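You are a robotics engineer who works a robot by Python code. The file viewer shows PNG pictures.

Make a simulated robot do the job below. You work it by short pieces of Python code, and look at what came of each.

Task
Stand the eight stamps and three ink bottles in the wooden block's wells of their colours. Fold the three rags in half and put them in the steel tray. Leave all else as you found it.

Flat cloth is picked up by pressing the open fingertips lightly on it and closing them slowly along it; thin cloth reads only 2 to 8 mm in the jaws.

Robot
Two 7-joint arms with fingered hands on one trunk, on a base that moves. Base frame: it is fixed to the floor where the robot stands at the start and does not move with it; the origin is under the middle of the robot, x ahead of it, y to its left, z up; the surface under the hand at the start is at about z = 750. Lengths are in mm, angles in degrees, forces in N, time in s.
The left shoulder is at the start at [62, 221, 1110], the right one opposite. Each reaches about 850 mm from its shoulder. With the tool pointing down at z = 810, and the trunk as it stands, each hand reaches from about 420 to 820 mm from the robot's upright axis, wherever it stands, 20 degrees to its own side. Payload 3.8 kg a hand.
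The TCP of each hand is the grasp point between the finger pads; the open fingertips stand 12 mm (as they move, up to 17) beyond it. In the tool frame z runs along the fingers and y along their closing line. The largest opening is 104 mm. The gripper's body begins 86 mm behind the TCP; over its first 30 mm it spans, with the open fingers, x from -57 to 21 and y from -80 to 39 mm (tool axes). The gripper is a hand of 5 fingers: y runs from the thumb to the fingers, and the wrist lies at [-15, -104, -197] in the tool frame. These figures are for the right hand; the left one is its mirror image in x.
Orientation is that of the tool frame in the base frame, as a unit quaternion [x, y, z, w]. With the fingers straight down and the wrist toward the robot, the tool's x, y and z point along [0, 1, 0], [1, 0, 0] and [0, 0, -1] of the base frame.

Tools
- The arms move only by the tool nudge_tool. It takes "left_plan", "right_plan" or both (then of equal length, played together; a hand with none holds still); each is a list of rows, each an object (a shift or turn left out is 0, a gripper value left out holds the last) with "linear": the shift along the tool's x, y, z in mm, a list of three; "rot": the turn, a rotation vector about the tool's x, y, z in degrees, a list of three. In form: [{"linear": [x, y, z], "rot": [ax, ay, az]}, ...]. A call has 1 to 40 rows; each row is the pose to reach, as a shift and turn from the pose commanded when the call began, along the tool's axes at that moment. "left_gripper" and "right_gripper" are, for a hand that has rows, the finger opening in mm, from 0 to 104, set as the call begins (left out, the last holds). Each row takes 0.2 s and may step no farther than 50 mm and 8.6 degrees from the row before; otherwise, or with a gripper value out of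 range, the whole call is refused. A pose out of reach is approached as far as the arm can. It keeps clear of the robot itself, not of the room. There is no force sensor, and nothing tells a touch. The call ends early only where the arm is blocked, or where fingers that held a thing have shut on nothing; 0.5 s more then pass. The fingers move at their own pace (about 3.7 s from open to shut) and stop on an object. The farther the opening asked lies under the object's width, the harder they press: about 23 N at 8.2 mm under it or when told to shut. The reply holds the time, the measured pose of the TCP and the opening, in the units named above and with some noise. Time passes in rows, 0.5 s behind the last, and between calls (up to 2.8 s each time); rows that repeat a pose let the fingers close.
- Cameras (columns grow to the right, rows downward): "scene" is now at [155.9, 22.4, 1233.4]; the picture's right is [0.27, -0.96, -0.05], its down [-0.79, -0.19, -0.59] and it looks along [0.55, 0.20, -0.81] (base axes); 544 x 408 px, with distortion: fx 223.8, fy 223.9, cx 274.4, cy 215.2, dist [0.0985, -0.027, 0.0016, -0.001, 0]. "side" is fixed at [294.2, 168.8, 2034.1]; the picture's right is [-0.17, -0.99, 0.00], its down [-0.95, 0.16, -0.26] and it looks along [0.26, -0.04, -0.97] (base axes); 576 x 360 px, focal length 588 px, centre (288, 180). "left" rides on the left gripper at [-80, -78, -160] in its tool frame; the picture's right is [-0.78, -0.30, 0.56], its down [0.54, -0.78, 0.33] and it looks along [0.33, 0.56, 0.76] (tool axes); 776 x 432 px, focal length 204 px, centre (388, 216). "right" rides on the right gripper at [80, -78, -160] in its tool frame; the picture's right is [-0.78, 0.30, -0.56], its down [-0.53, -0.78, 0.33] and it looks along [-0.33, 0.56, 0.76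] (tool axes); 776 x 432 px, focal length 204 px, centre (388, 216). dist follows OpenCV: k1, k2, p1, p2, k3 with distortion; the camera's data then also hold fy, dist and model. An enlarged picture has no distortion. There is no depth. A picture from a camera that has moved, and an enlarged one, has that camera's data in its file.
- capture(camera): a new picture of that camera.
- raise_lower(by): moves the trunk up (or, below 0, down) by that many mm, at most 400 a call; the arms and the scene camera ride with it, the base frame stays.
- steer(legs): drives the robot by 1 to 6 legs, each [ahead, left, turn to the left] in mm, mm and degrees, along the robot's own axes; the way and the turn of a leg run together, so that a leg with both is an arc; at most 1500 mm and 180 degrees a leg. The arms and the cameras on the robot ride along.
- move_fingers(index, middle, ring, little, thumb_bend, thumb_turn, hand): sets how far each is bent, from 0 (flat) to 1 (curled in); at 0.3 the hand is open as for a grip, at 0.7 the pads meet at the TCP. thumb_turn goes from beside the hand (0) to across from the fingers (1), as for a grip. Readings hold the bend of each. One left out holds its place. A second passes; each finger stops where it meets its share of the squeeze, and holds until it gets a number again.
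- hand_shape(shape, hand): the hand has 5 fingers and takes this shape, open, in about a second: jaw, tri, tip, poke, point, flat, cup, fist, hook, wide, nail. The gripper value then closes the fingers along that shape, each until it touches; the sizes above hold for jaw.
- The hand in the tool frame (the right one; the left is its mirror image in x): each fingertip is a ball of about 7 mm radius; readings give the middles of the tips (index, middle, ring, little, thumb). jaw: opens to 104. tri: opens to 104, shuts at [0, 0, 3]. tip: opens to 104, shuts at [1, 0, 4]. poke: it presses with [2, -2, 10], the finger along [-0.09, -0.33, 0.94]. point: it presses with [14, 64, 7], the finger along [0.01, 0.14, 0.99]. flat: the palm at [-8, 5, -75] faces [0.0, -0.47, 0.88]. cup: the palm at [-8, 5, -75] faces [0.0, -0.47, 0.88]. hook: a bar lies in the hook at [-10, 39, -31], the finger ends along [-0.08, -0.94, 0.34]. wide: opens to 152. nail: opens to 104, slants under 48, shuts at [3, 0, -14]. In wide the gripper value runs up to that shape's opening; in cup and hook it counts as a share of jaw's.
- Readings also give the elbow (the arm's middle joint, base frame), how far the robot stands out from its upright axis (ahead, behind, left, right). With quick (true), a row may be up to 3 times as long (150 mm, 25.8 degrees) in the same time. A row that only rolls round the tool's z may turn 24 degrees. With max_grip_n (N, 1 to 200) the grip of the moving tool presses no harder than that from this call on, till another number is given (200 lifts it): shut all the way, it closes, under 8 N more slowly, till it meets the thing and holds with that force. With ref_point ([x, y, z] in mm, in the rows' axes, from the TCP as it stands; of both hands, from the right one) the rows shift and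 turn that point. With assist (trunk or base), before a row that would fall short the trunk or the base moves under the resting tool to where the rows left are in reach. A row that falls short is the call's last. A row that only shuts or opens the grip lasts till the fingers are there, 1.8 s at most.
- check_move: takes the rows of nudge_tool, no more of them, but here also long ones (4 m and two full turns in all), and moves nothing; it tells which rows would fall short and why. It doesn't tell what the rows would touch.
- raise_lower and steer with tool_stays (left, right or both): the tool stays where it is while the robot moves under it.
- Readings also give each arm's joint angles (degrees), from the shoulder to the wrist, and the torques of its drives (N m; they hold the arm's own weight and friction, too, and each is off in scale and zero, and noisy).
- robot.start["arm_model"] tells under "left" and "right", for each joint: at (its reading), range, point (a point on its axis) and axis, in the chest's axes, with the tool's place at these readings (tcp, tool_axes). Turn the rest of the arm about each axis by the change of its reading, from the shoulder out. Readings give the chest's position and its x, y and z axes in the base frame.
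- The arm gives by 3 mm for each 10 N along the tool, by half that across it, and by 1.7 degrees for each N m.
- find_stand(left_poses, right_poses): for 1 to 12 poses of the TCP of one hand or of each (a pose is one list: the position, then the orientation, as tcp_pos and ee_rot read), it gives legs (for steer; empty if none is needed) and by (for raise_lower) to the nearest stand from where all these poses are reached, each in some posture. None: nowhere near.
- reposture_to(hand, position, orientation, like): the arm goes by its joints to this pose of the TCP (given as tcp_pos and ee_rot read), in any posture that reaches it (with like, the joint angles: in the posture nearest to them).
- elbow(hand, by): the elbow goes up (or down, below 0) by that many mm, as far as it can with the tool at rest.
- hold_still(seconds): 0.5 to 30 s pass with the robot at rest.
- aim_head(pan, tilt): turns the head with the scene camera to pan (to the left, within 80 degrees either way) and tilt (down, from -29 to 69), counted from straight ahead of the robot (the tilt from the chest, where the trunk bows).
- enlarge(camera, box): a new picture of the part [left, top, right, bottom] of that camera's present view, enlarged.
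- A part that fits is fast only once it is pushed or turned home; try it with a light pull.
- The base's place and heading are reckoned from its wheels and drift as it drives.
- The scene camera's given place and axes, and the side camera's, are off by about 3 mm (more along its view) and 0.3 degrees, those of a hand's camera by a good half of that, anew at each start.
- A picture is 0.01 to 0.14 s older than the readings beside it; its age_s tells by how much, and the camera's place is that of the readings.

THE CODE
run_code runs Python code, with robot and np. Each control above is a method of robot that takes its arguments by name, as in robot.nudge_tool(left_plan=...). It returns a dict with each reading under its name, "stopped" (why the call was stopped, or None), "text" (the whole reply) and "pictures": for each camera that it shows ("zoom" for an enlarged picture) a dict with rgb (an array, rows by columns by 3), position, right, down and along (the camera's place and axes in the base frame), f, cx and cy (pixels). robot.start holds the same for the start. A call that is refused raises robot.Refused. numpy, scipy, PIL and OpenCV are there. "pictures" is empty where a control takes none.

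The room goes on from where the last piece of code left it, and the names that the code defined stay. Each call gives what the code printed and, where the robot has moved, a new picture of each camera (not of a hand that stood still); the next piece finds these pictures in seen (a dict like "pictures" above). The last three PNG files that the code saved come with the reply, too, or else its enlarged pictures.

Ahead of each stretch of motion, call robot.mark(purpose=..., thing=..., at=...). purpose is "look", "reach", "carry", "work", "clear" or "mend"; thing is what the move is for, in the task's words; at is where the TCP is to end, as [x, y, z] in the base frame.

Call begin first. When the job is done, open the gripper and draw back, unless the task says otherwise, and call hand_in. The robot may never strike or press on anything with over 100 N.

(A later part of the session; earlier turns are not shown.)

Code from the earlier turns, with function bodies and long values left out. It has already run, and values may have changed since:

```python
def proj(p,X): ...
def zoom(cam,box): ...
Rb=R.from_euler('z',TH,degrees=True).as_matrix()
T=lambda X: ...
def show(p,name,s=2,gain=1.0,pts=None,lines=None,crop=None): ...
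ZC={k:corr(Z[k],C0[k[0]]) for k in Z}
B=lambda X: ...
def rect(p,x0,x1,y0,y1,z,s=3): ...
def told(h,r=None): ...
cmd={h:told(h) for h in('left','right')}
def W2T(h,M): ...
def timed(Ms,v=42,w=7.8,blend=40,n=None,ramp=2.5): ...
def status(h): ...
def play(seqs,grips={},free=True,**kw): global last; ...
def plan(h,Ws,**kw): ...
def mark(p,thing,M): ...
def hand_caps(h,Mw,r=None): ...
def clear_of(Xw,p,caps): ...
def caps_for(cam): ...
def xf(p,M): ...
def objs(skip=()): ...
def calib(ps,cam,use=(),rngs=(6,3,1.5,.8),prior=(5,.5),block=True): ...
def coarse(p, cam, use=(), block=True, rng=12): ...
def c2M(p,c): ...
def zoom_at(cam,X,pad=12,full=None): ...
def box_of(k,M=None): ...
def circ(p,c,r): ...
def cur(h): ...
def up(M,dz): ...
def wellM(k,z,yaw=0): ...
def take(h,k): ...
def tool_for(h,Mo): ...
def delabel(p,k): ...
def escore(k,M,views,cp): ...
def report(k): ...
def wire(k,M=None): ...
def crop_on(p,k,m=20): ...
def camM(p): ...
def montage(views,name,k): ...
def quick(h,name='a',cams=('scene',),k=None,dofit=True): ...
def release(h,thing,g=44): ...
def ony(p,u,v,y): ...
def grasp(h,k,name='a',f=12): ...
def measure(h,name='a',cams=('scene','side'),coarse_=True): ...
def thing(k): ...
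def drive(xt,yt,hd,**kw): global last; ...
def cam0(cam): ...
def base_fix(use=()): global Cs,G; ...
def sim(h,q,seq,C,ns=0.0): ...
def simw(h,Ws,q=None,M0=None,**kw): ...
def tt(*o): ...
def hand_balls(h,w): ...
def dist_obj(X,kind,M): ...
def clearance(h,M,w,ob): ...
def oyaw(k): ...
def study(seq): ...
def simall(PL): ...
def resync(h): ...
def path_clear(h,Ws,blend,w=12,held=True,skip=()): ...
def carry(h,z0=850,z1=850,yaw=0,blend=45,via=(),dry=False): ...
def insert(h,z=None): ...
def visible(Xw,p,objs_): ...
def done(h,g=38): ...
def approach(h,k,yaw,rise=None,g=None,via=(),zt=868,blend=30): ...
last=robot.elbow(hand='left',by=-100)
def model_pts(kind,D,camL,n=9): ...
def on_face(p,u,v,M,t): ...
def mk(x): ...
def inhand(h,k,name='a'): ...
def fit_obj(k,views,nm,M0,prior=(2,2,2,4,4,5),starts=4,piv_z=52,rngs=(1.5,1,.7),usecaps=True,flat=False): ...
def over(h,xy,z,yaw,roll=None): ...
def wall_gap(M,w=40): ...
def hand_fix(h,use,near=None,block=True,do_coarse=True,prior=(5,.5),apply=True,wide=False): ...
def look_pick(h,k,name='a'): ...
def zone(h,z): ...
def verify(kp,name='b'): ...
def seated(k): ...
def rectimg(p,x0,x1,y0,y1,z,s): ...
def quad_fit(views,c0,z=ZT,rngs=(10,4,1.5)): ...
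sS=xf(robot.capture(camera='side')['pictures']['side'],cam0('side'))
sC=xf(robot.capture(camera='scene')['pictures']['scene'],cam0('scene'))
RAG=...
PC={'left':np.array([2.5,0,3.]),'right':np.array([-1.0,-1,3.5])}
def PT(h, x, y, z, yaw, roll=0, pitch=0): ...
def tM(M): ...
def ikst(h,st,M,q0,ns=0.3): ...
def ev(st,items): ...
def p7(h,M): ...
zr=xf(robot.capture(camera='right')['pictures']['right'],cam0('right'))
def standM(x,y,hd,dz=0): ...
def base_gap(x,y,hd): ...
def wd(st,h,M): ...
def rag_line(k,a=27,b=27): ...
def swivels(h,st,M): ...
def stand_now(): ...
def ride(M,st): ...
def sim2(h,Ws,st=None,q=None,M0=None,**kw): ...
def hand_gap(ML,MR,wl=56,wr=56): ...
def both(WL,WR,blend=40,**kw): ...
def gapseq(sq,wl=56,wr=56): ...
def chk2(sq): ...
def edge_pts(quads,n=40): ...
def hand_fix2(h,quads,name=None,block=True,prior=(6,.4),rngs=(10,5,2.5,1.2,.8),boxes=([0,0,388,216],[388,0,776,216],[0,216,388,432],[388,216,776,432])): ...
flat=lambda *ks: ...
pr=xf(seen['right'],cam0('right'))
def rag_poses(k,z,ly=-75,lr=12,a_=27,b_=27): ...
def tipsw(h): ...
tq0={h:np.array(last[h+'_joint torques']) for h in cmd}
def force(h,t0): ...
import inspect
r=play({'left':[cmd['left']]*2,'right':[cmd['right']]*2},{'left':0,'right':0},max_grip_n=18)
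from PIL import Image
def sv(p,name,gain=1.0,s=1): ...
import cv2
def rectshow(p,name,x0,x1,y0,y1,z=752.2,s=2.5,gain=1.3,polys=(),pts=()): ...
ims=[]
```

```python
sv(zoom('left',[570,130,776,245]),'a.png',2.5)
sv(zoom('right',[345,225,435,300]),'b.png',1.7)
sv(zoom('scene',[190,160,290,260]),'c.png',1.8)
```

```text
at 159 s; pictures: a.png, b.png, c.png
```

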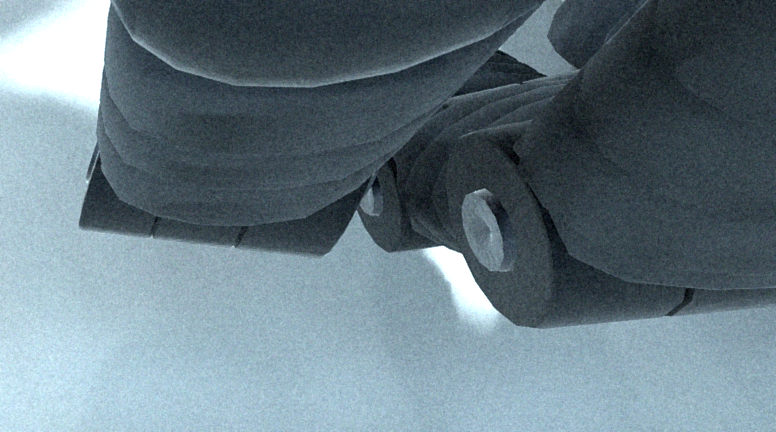

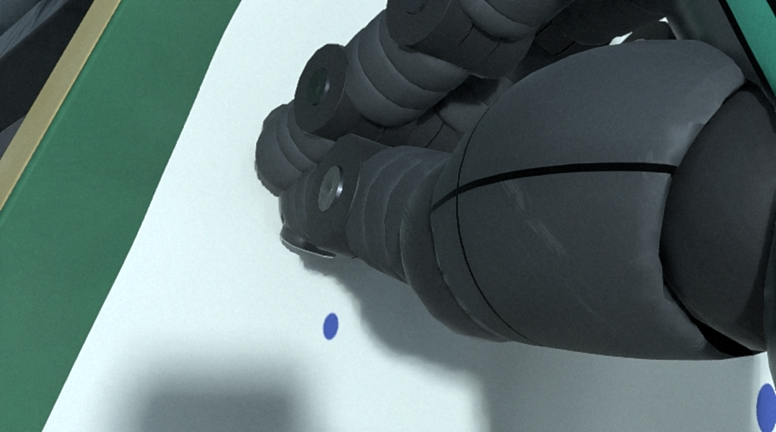

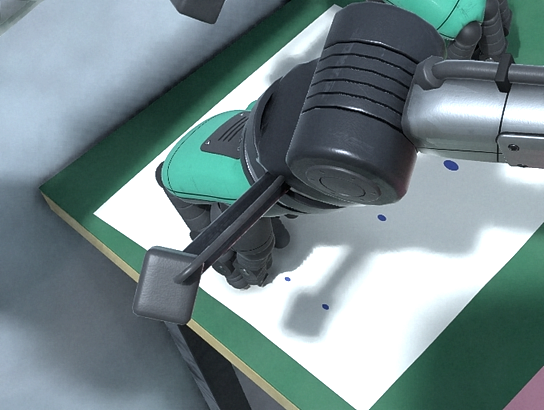

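```python
import os,glob
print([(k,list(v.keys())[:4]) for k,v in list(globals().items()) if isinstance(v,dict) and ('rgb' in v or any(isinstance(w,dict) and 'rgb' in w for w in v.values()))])
print(sorted(glob.glob('*.png'),key=os.path.getmtime)[-15:])
def stretch(p,name,lo,hi,bl=1.5):
    g=cv2.GaussianBlur(p['rgb'].astype(np.float32).mean(2),(0,0),bl); a=np.clip((g-lo)/(hi-lo),0,1)*255; Image.fromarray(a.astype(np.uint8)).save(name); print(np.percentile(g,[50,75,90,99]))
p=zoom('right',[300,150,460,330]); stretch(p,'a.png',110,150)
p=zoom('scene',[190,160,290,260]); stretch(p,'b.png',130,190)
p=zoom('side',[125,220,245,290]); stretch(p,'c.png',130,190)
```

```text
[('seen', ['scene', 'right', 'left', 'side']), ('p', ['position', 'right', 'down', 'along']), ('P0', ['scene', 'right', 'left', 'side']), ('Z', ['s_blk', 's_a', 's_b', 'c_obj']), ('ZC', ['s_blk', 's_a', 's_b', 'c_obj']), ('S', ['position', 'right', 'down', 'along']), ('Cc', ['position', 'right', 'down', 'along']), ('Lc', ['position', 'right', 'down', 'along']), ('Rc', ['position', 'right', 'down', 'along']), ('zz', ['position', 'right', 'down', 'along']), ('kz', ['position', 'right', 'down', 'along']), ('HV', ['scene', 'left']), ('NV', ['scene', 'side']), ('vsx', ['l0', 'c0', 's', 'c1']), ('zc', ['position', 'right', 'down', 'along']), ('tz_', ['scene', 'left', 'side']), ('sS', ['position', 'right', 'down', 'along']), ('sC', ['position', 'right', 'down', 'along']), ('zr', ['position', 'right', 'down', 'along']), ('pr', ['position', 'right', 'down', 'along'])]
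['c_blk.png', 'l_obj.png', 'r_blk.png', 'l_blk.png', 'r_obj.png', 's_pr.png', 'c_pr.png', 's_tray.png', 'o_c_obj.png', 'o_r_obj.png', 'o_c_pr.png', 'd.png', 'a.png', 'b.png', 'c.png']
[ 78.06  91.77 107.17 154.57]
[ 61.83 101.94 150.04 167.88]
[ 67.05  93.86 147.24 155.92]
at 162 s; pictures: a.png, b.png, c.png
```

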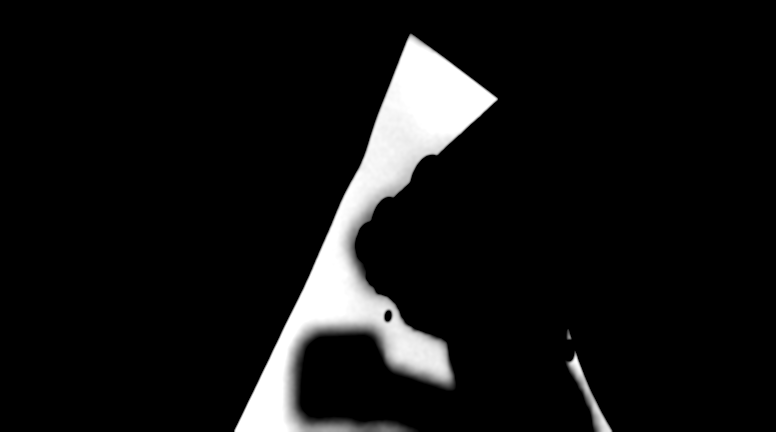

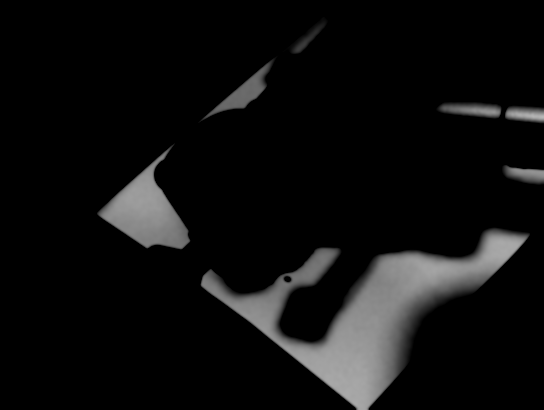

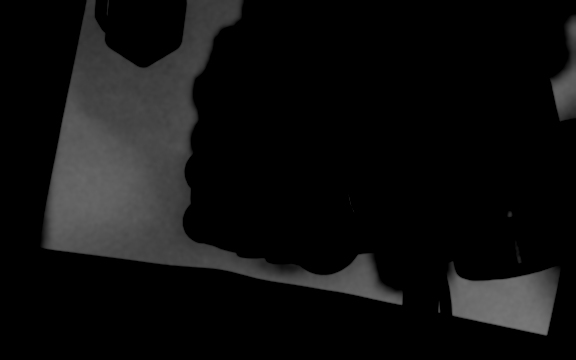

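```python
ims=[]
for nm,p in (('sS',sS),('sC',sC),('zr',zr),('pr',pr),('s_a',ZC['s_a']),('s_b',ZC['s_b'])):
    print(nm,T(p['position']).round(),p['rgb'].shape)
    ims.append(rectshow(p,'',260,570,360,670,s=1.5,polys=[RAG['white']],gain=1.3))
Image.fromarray(np.concatenate([np.concatenate(ims[:3],1),np.concatenate(ims[3:],1)],0)).save('a.png')
ims=[]
for cam,box in (('side',[125,220,255,301]),('right',[260,130,460,420]),('scene',[190,180,280,265])):
    p=xf(zoom(cam,box),cam0(cam)); print(cam,T(p['position']).round()); ims.append(rectshow(p,'',275,345,370,640,s=5,polys=[RAG['white']],pts=tipsw('right'),gain=1.4))
Image.fromarray(np.concatenate(ims,0)).save('b.png')
```

```text
sS [ 212.  265. 2035.] (360, 576, 3)
sC [ 219.  173. 1229.] (408, 544, 3)
zr [ 391.  -56. 1059.] (432, 776, 3)
pr [ 244.  418. 1048.] (432, 776, 3)
s_a [ 212.  265. 2035.] (360, 576, 3)
s_b [ 212.  265. 2035.] (360, 576, 3)
side [ 212.  265. 2035.]
right [241. 424. 923.]
scene [ 161.  210. 1228.]
at 164 s; pictures: a.png, b.png
```

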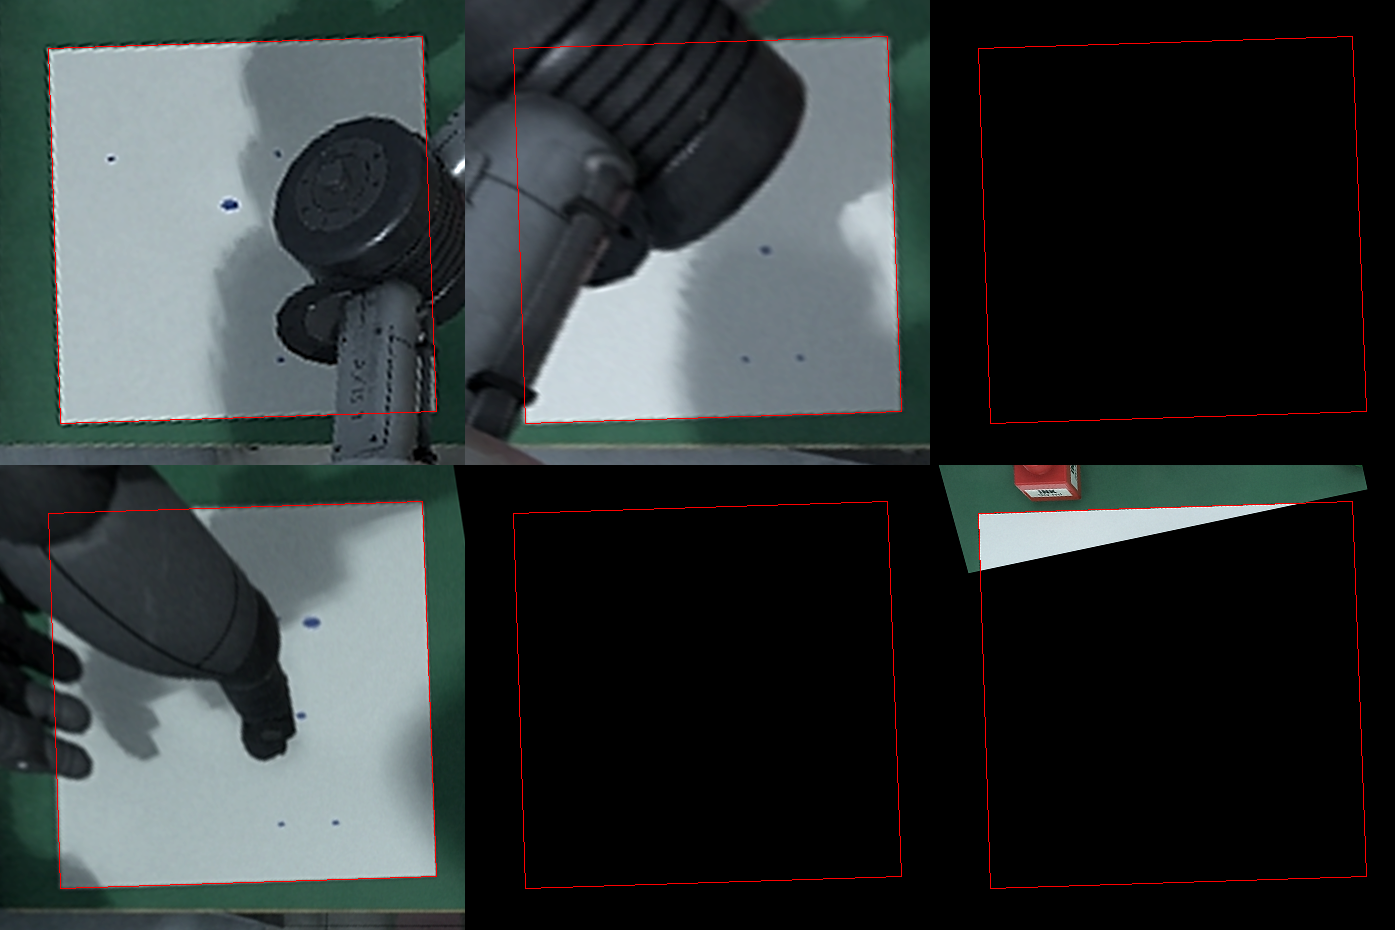

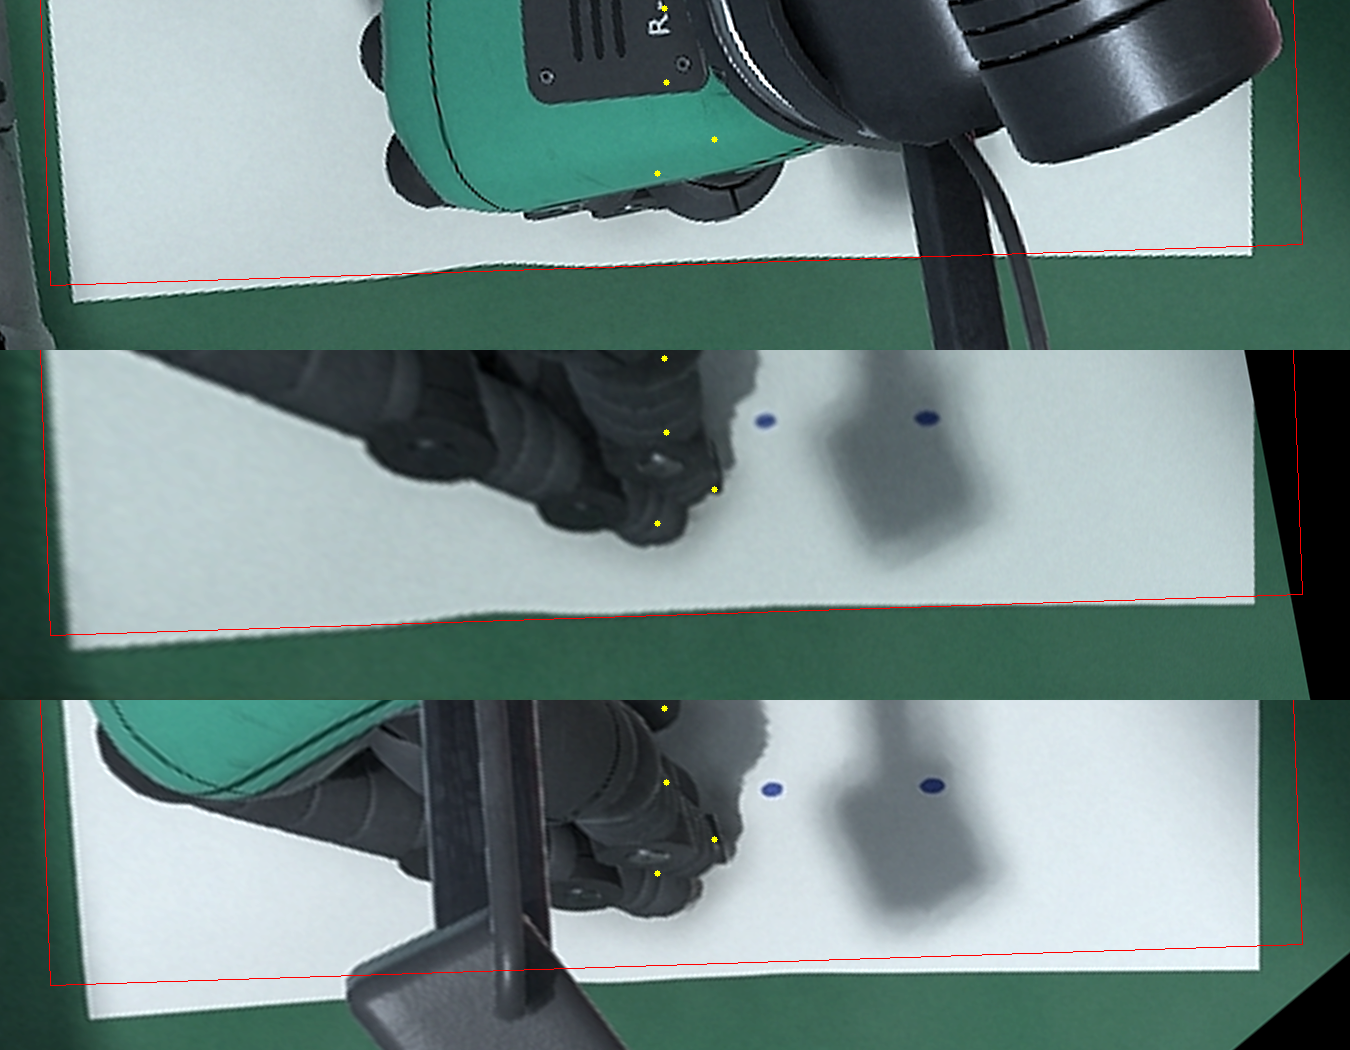

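```python
ML,MR=rag_poses('white',771)
mark('mend','white rag',MR)
r=play({'left':plan('left',[ML],n=3),'right':plan('right',[MR],n=3)})
def ragview(name,cams=(('side',[120,130,290,301]),('right',[250,130,560,432]),('left',[330,0,776,432])),k='white',win=(260,570,360,670),gain=1.5):
    ims=[]
    for cam,box in cams:
        p=xf(zoom(cam,box),cam0(cam)); ims.append(rectshow(p,'',*win,s=2,polys=[RAG[k]],pts=tipsw('left')+tipsw('right'),gain=gain))
    Image.fromarray(np.concatenate(ims,1)).save(name)
ragview('a.png')
for h in cmd: print(force(h,tq0[h]),tipsw(h),last[h+'_fingertips'])
```

```text
t 166.3 n 3 stopped None
left world [511.2 510.8 772.7 -72.9  12.    2.3] grip 0.0 err [-1.  -0.4 -0.7] [ 0.2 -0.2  0.1] q [64, 33, -49, 66, 91, -74, -86] elbow [130. 565. 971.]
right world [318.6 506.9 773.4  92.2   0.    1. ] grip 0.0 err [ 0.7  0.1 -1.1] [-0.  -0.1  0.2] q [86, 1, -99, 84, 60, -45, 27] elbow [ 426.   91. 1031.]
[-0.4 -0.1  0.3] [[506.8, 507.4, 767.6], [523.4, 511.3, 770.8], [538.1, 515.6, 779.4], [550.0, 517.9, 794.0], [510.3, 518.8, 769.0]] [[-6.2, 1.9, 3.9], [11.1, 3.1, 4.4], [27.9, 3.5, -0.7], [42.7, 5.1, -12.4], [0.7, -8.0, 3.7]]
[ 0.4 -0.5  0.6] [[311.4, 510.9, 769.3], [330.3, 509.9, 770.4], [345.8, 511.9, 773.4], [361.7, 514.3, 786.4], [319.8, 502.2, 770.8]] [[7.1, 4.2, 4.2], [-11.8, 2.5, 3.1], [-27.3, 3.9, 0.1], [-43.3, 6.0, -12.8], [-1.0, -4.8, 2.6]]
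at 167 s; pictures: scene, right, left, side, a.png
```

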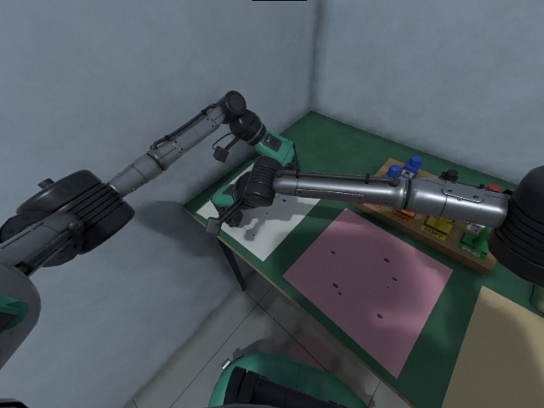

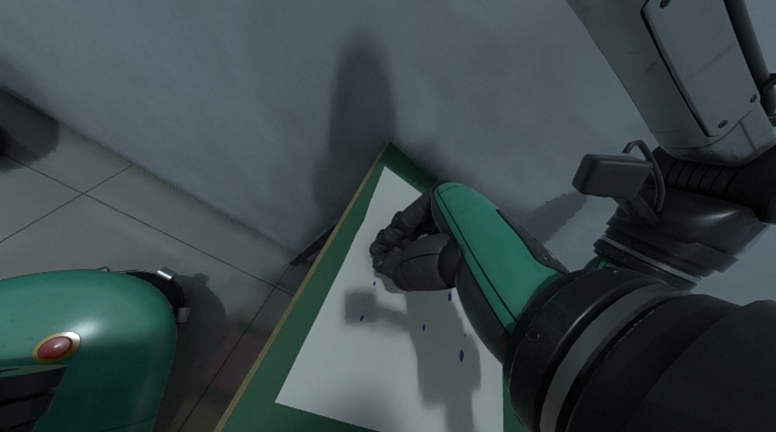

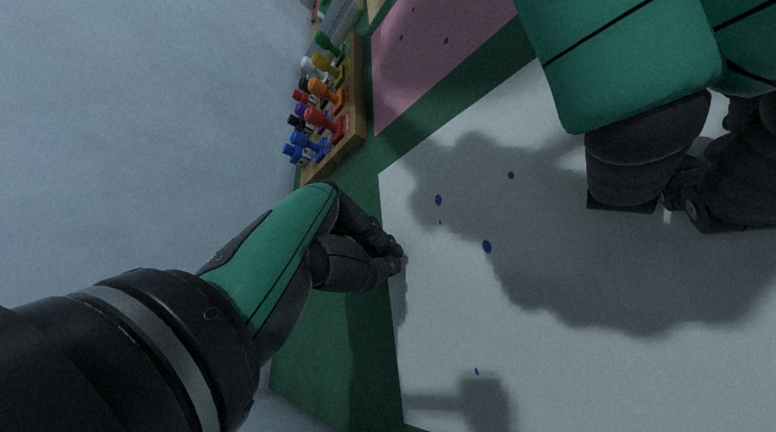

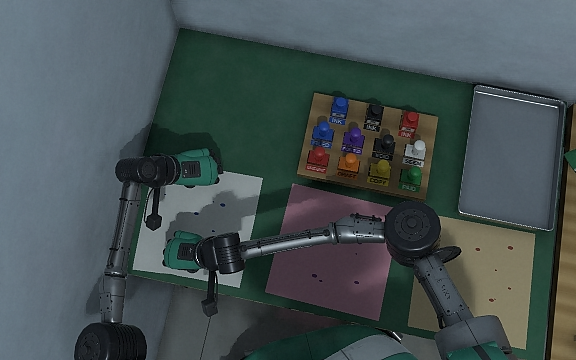

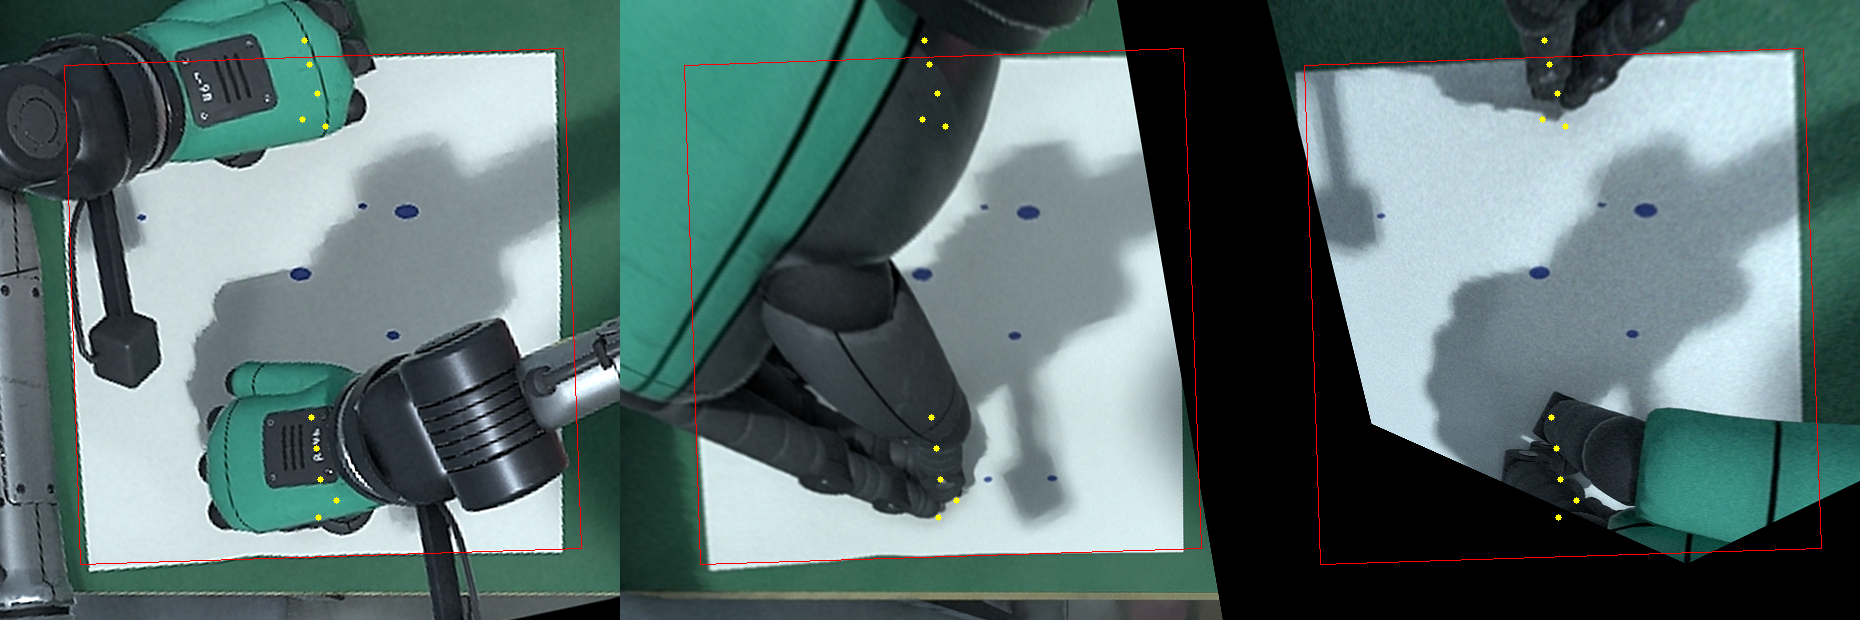

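```python
def edge_y(p,x,y0,y1,z=752.2):
    ys=np.arange(y0,y1,.2*np.sign(y1-y0)); out=[]
    for dx in (-2,-1,0,1,2):
        X=np.c_[np.full_like(ys,x+dx),ys,np.full_like(ys,z)]@Rb.T; uv=(proj(p,X)-.5).astype(np.float32)
        out.append(cv2.remap(p['rgb'],uv[None,:,0].copy(),uv[None,:,1].copy(),cv2.INTER_LINEAR)[0].astype(float))
    c=np.mean(out,0); from scipy.ndimage import gaussian_filter1d as gf
    s=gf(np.log(c[:,0]+5)-np.log(c[:,1]+5),3); d=np.gradient(s); i=np.argmax(d[5:-5])+5
    return round(float(ys[i]),1)
def wedges():
    ps=xf(zoom('side',[120,130,290,301]),cam0('side')); pl=xf(zoom('left',[330,0,776,432]),cam0('left'))
    o=dict(nearL=edge_y(ps,300,645,560),midL=edge_y(ps,350,648,560),farL=edge_y(pl,525,660,570),nearR=edge_y(ps,303,365,450),midR=edge_y(ps,430,365,450),farR=edge_y(ps,530,365,450))
    print(o); return o
wedges()
def feel():
    for h in cmd: print(h,'F',force(h,tq0[h]),'errz',round(told(h)[2,3]-cmd[h][2,3],1),'w',last[h+'_grip_width'],'tips',[t for i,t in enumerate(tipsw(h)) if i in (0,1,4)])
def rp(k,zl,zr,a_=37,b_=30,ly=-76,lr=10):
    return rag_poses(k,zl,ly,lr,a_,b_)[0],rag_poses(k,zr,ly,lr,a_,b_)[1]
ML,MR=rp('white',766,767)
sq={'left':plan('left',[ML],n=14),'right':plan('right',[MR],n=14)}
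print(gapseq(sq)); sim2('left',[ML]); sim2('right',[MR]); print(PC)
```

```text
{'nearL': 627.2, 'midL': 631.2, 'farL': 642.4, 'nearR': 388.6, 'midR': 389.6, 'farR': 392.0}
28
   left q [ 64.  33. -49.  65.  92. -76. -86.] maxerr 0.1 minmargin 39 elbow [129. 566. 971.] ymax 566.0 zmin 971.0 wrist [454. 619. 968.]
   right q [ 86.   1. -99.  84.  60. -44.  26.] maxerr 0.0 minmargin 24 elbow [ 426.   91. 1029.] ymax 91.0 zmin 1029.0 wrist [339. 401. 963.]
{'left': array([2.5, 0. , 3. ]), 'right': array([-1. , -1. ,  3.5])}
at 169 s; pictures: 816_zoom.png, 817_zoom.png
```

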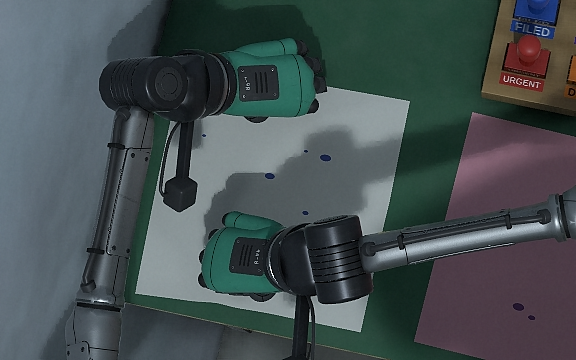

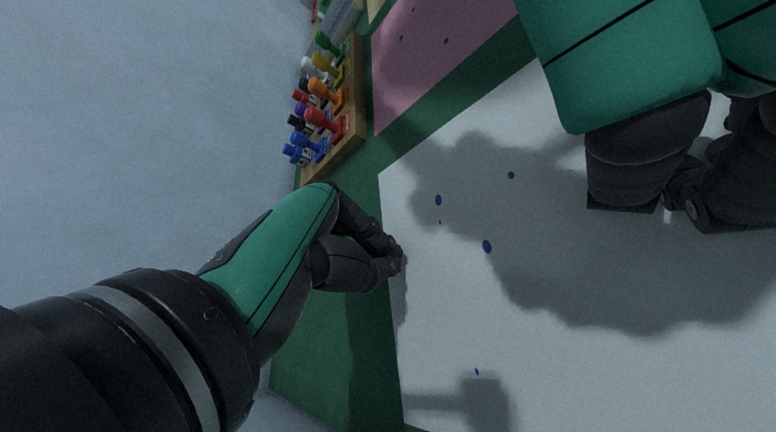

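```python
def rp(k,zl,zr,a_=37,b_=30,ly=-75,lr=10):
    return rag_poses(k,zl,ly,lr,a_,b_)[0],rag_poses(k,zr,ly,lr,a_,b_)[1]
ML,MR=rp('white',763,764.5); ML0,MR0=rp('white',771,771)
mark('mend','white rag',MR)
sq={'left':plan('left',[ML0],n=10),'right':plan('right',[MR0],n=10)}
sq['left']+=timed([sq['left'][-1],W2T('left',ML)],n=5); sq['right']+=timed([sq['right'][-1],W2T('right',MR)],n=5)
r=play(sq,{'left':100,'right':100})
r=last=robot.capture(camera='side') if False else last
feel()
for h in cmd: print(last[h+'_fingertips'])
```

```text
t 173.9 n 15 stopped None
left world [501.5 510.9 764.6 -72.9  10.1   1.3] grip 97.2 err [-0.7 -0.2 -0.9] [-0.2 -0.   0.1] q [63, 33, -49, 66, 91, -75, -85] elbow [127. 565. 968.]
right world [321.  506.8 767.1  92.3   0.    1. ] grip 94.5 err [ 0.   0.1 -0.9] [-0.  -0.1  0.3] q [85, 1, -99, 83, 60, -44, 26] elbow [ 425.   90. 1027.]
left F [-1.2  0.6  0.6] errz -0.9 w 97.2 tips [[512.7, 454.8, 762.3], [528.7, 459.5, 764.3], [484.7, 566.5, 760.1]]
right F [ 0.1 -0.4  0.8] errz -0.9 w 94.5 tips [[313.2, 563.5, 764.9], [329.1, 564.1, 764.4], [323.9, 448.4, 764.1]]
[[-6.4, 56.8, 2.9], [10.3, 57.1, 3.9], [28.2, 56.7, 0.4], [41.6, 53.4, -16.2], [-0.2, -58.2, 2.7]]
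[[5.6, 56.9, 3.2], [-10.3, 56.9, 3.8], [-27.9, 57.2, -1.0], [-43.3, 54.6, -18.1], [-0.6, -58.5, 2.0]]
at 174 s; pictures: scene, right, left, side
```

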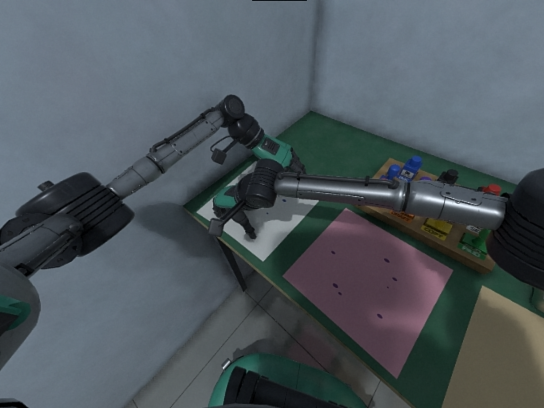

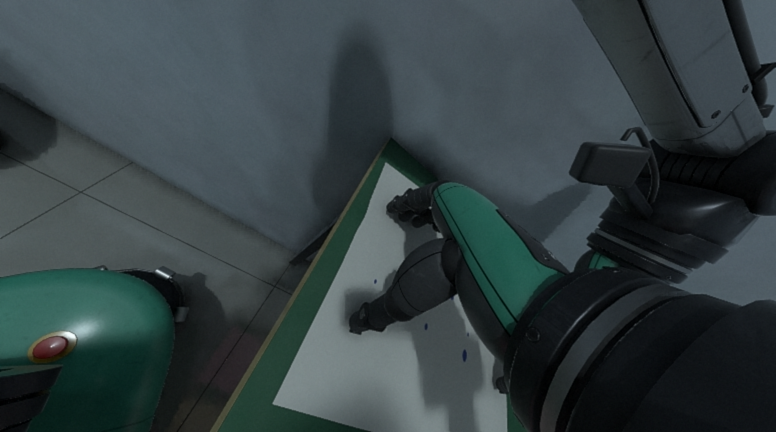

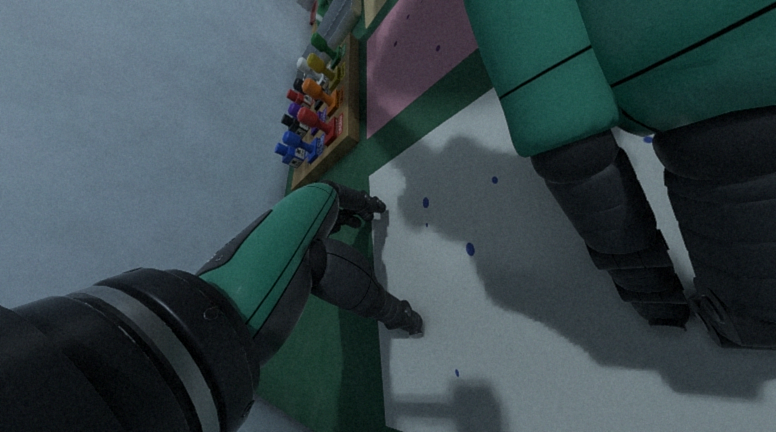

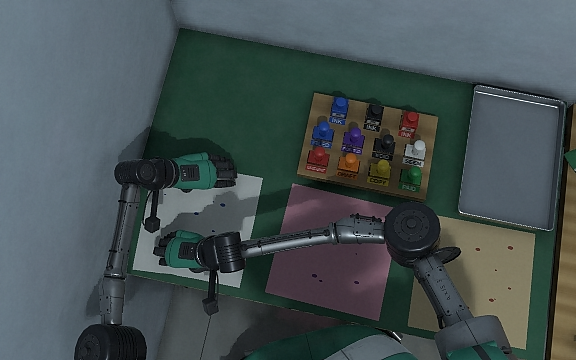

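```python
tq1={h:np.array(last[h+'_joint torques']) for h in cmd}
f_,n_,a_=rag_line('white',37,30)
def LP(z,p=0.4): return PT('left',*f_,z,a_-75,10,p)
def RP(z,p=0.8): return PT('right',*n_,z,a_+90,0,p)
def feel():
    for h in cmd: print(h,'F',force(h,tq1[h]),'errz',round(told(h)[2,3]-cmd[h][2,3],1),'w',last[h+'_grip_width'],'tips',[t for i,t in enumerate(tipsw(h)) if i in (0,1,4)])
r=play({'left':plan('left',[LP(760.5)],n=2),'right':plan('right',[RP(761.8)],n=2)})
feel()
def tipzoom():
    ims=[]
    for h,i in (('left',0),('left',4),('right',0),('right',4)):
        p=xf(robot.capture(camera=h)['pictures'][h],cam0(h)); u,v=proj(p,np.array([B(tipsw(h)[i])]))[0]
        z=zoom(h,[int(u-45),int(v-25),int(u+45),int(v+25)]); ims.append(np.clip(z['rgb']*2.0,0,255).astype(np.uint8))
    Image.fromarray(np.concatenate([np.concatenate(ims[:2],1),np.concatenate(ims[2:],1)],0)).save('b.png')
tipzoom()
```

```text
t 174.6 n 2 stopped None
left world [501.5 510.2 762.1 -72.8   9.7   2.5] grip 97.2 err [-0.9 -0.7 -0.9] [-0.1  0.   0.2] q [63, 33, -50, 66, 90, -75, -84] elbow [128. 565. 968.]
right world [322.  507.  764.1  92.2   0.    1. ] grip 94.5 err [ 1.  -0.1 -1.2] [ 0.2 -0.1  0.2] q [85, 1, -99, 83, 60, -44, 26] elbow [ 425.   90. 1026.]
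left F [-0.9  0.1  0.8] errz -0.9 w 97.2 tips [[512.7, 454.2, 758.6], [528.7, 458.9, 760.5], [484.5, 565.9, 758.9]]
right F [ 0.7 -0.9 -0.2] errz -1.2 w 94.5 tips [[314.3, 563.7, 761.9], [330.2, 564.3, 761.4], [324.8, 448.6, 761.1]]
at 175 s; pictures: scene, side, b.png
```

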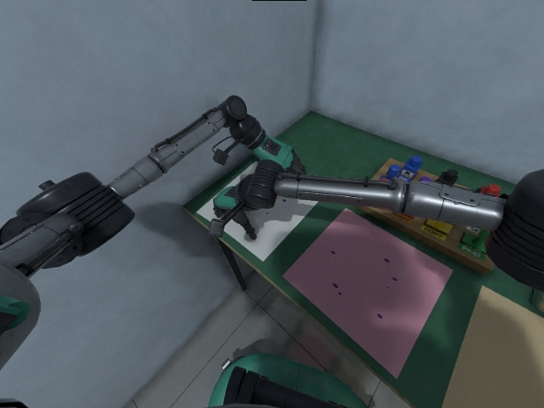

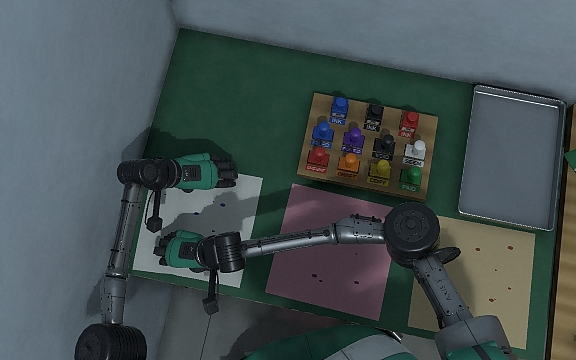

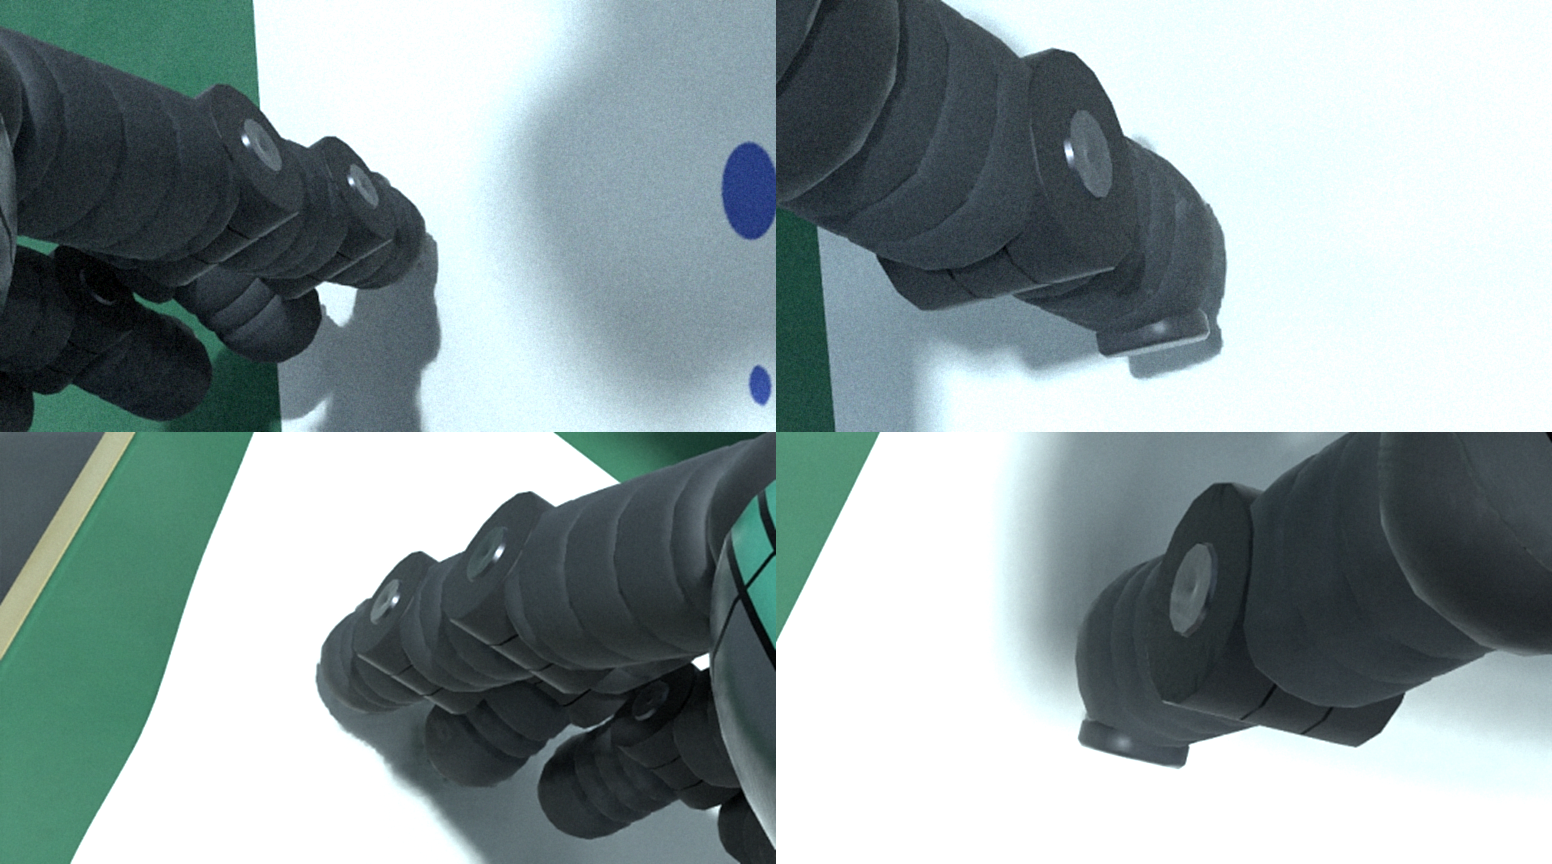

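```python
r=play({'left':plan('left',[LP(759.0)],n=1),'right':plan('right',[RP(760.3)],n=1)})
feel()
for h in cmd: print(last[h+'_fingertips'])
```

```text
t 175.2 n 1 stopped None
left world [501.6 510.4 760.6 -72.9   9.7   2.5] grip 97.2 err [-0.7 -0.6 -0.9] [-0.1  0.   0.1] q [63, 33, -49, 66, 90, -75, -85] elbow [128. 565. 968.]
right world [321.8 507.6 763.3  92.3   0.1   1.3] grip 94.5 err [ 1.   0.6 -0.5] [ 0.4 -0.3  0.3] q [85, 1, -99, 83, 60, -44, 26] elbow [ 425.   90. 1025.]
left F [-0.4  0.1  0.6] errz -0.9 w 97.2 tips [[512.8, 454.4, 757.1], [528.8, 459.0, 759.0], [484.8, 566.1, 757.4]]
right F [0.3 0.7 1.2] errz -0.5 w 94.5 tips [[314.0, 564.3, 761.4], [329.8, 565.0, 760.8], [324.7, 449.3, 760.1]]
[[-6.4, 56.8, 2.9], [10.3, 57.1, 3.9], [28.2, 56.7, 0.4], [41.6, 53.4, -16.2], [-0.2, -58.2, 2.7]]
[[5.6, 56.9, 3.2], [-10.3, 56.9, 3.8], [-27.9, 57.2, -1.0], [-43.3, 54.6, -18.1], [-0.6, -58.5, 2.0]]
at 175 s; pictures: scene, side
```

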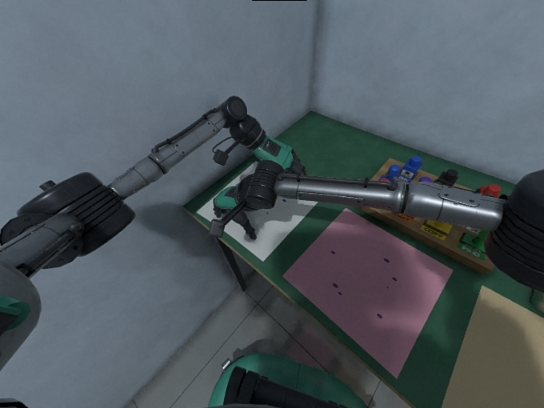

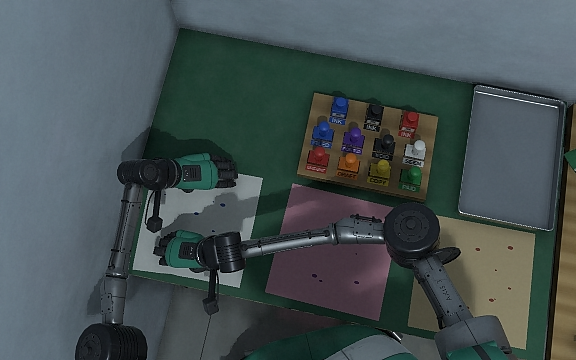

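```python
r=play({'left':plan('left',[LP(758.0)],n=1)})
feel()
r=play({'left':[cmd['left']]*2,'right':[cmd['right']]*2},{'left':85,'right':85})
feel(); e1=wedges()
for h in cmd: print(last[h+'_fingertips'])
```

```text
t 175.6 n 1 stopped None
left world [502.  510.3 759.9 -72.9   9.8   2.4] grip 97.2 err [-0.4 -0.8 -0.6] [-0.2 -0.1  0.1] q [63, 33, -49, 66, 90, -75, -85] elbow [128. 565. 968.]
left F [-1.3  0.1  2.4] errz -0.6 w 97.2 tips [[513.1, 454.3, 756.5], [529.1, 458.9, 758.4], [485.1, 566.0, 756.6]]
right F [0.8 0.1 1.3] errz -0.6 w 94.5 tips [[314.4, 564.1, 761.3], [330.2, 564.8, 760.7], [324.9, 449.1, 760.0]]
t 176.9 n 2 stopped None
left world [501.8 510.5 761.6 -72.8   9.8   2.5] grip 75.5 err [-0.5 -0.6  1.1] [-0.1 -0.1  0.2] q [63, 33, -49, 66, 90, -75, -85] elbow [128. 565. 968.]
right world [321.6 507.1 764.   92.3  -0.1   0.9] grip 85.0 err [0.6 0.2 0.2] [0.1 0.  0.3] q [85, 1, -99, 83, 60, -44, 26] elbow [ 425.   91. 1026.]
left F [ 0.8 -0.4  3.5] errz 1.1 w 75.5 tips [[510.9, 466.0, 756.3], [526.3, 469.8, 759.9], [490.6, 550.5, 758.1]]
right F [0.7 0.1 3.2] errz 0.2 w 85.0 tips [[313.9, 556.4, 760.7], [330.4, 555.6, 760.6], [323.4, 456.5, 760.3]]
{'nearL': 629.2, 'midL': 632.6, 'farL': 642.2, 'nearR': 400.2, 'midR': 396.0, 'farR': 393.6}
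[[-5.4, 45.1, 4.8], [10.8, 46.1, 4.0], [27.4, 42.0, 0.6], [42.5, 44.3, -13.0], [0.6, -41.6, 3.3]]
[[5.7, 49.5, 4.1], [-10.7, 48.0, 4.2], [-29.1, 50.1, 0.5], [-41.4, 47.9, -14.1], [0.2, -50.7, 3.0]]
at 177 s; pictures: scene, right, left, side, 834_zoom.png, 835_zoom.png
```

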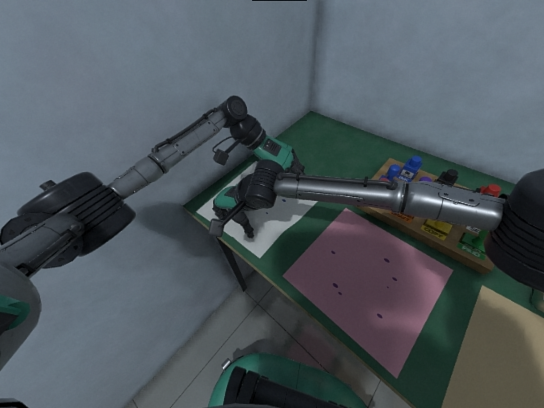

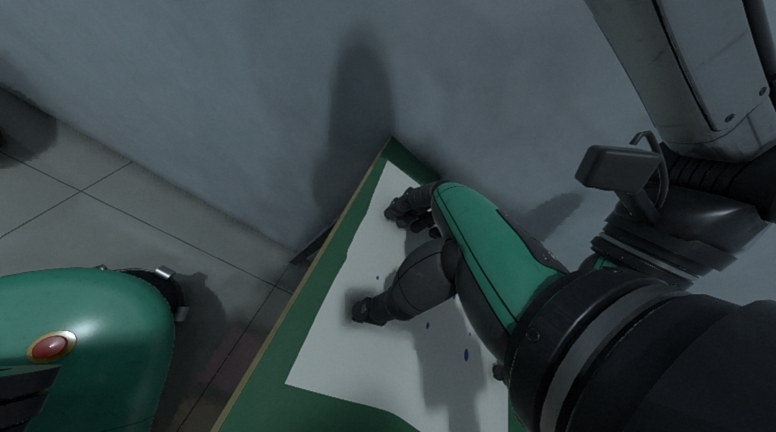

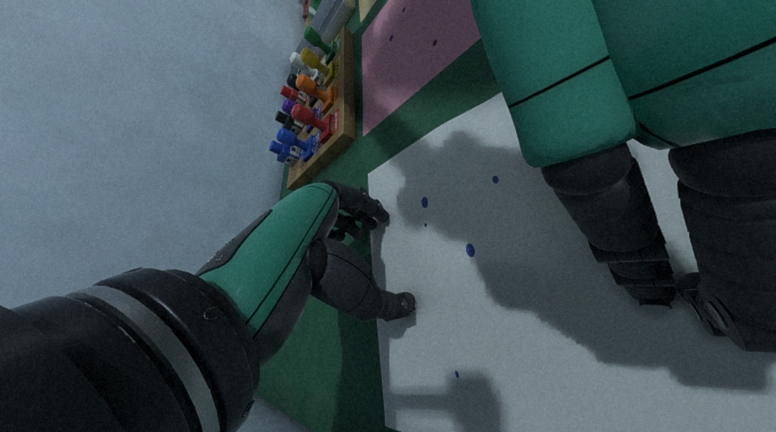

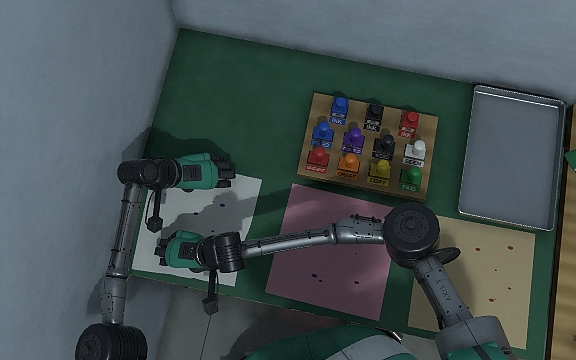

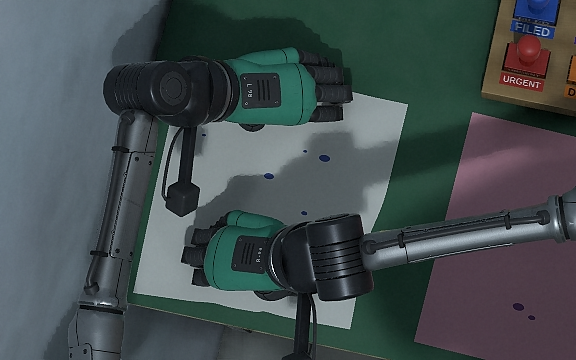

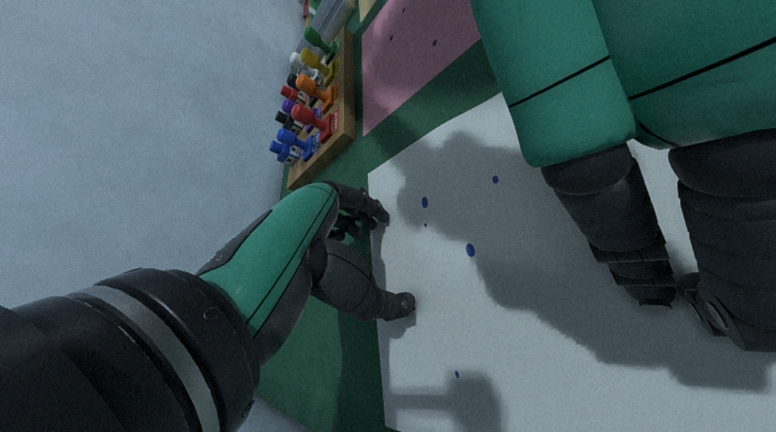

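```python
ragview('a.png')
def nearview(name='b.png'):
    ims=[]
    for cam,box in (('side',[125,220,255,301]),('right',[260,130,460,420])):
        p=xf(zoom(cam,box),cam0(cam)); ims.append(rectshow(p,'',275,345,370,640,s=5,polys=[RAG['white']],pts=tipsw('right'),gain=1.4))
    Image.fromarray(np.concatenate(ims,0)).save(name)
nearview()
sv(zoom('right',[280,190,480,340]),'c.png',1.7)
```

```text
at 177 s; pictures: a.png, b.png, c.png
```

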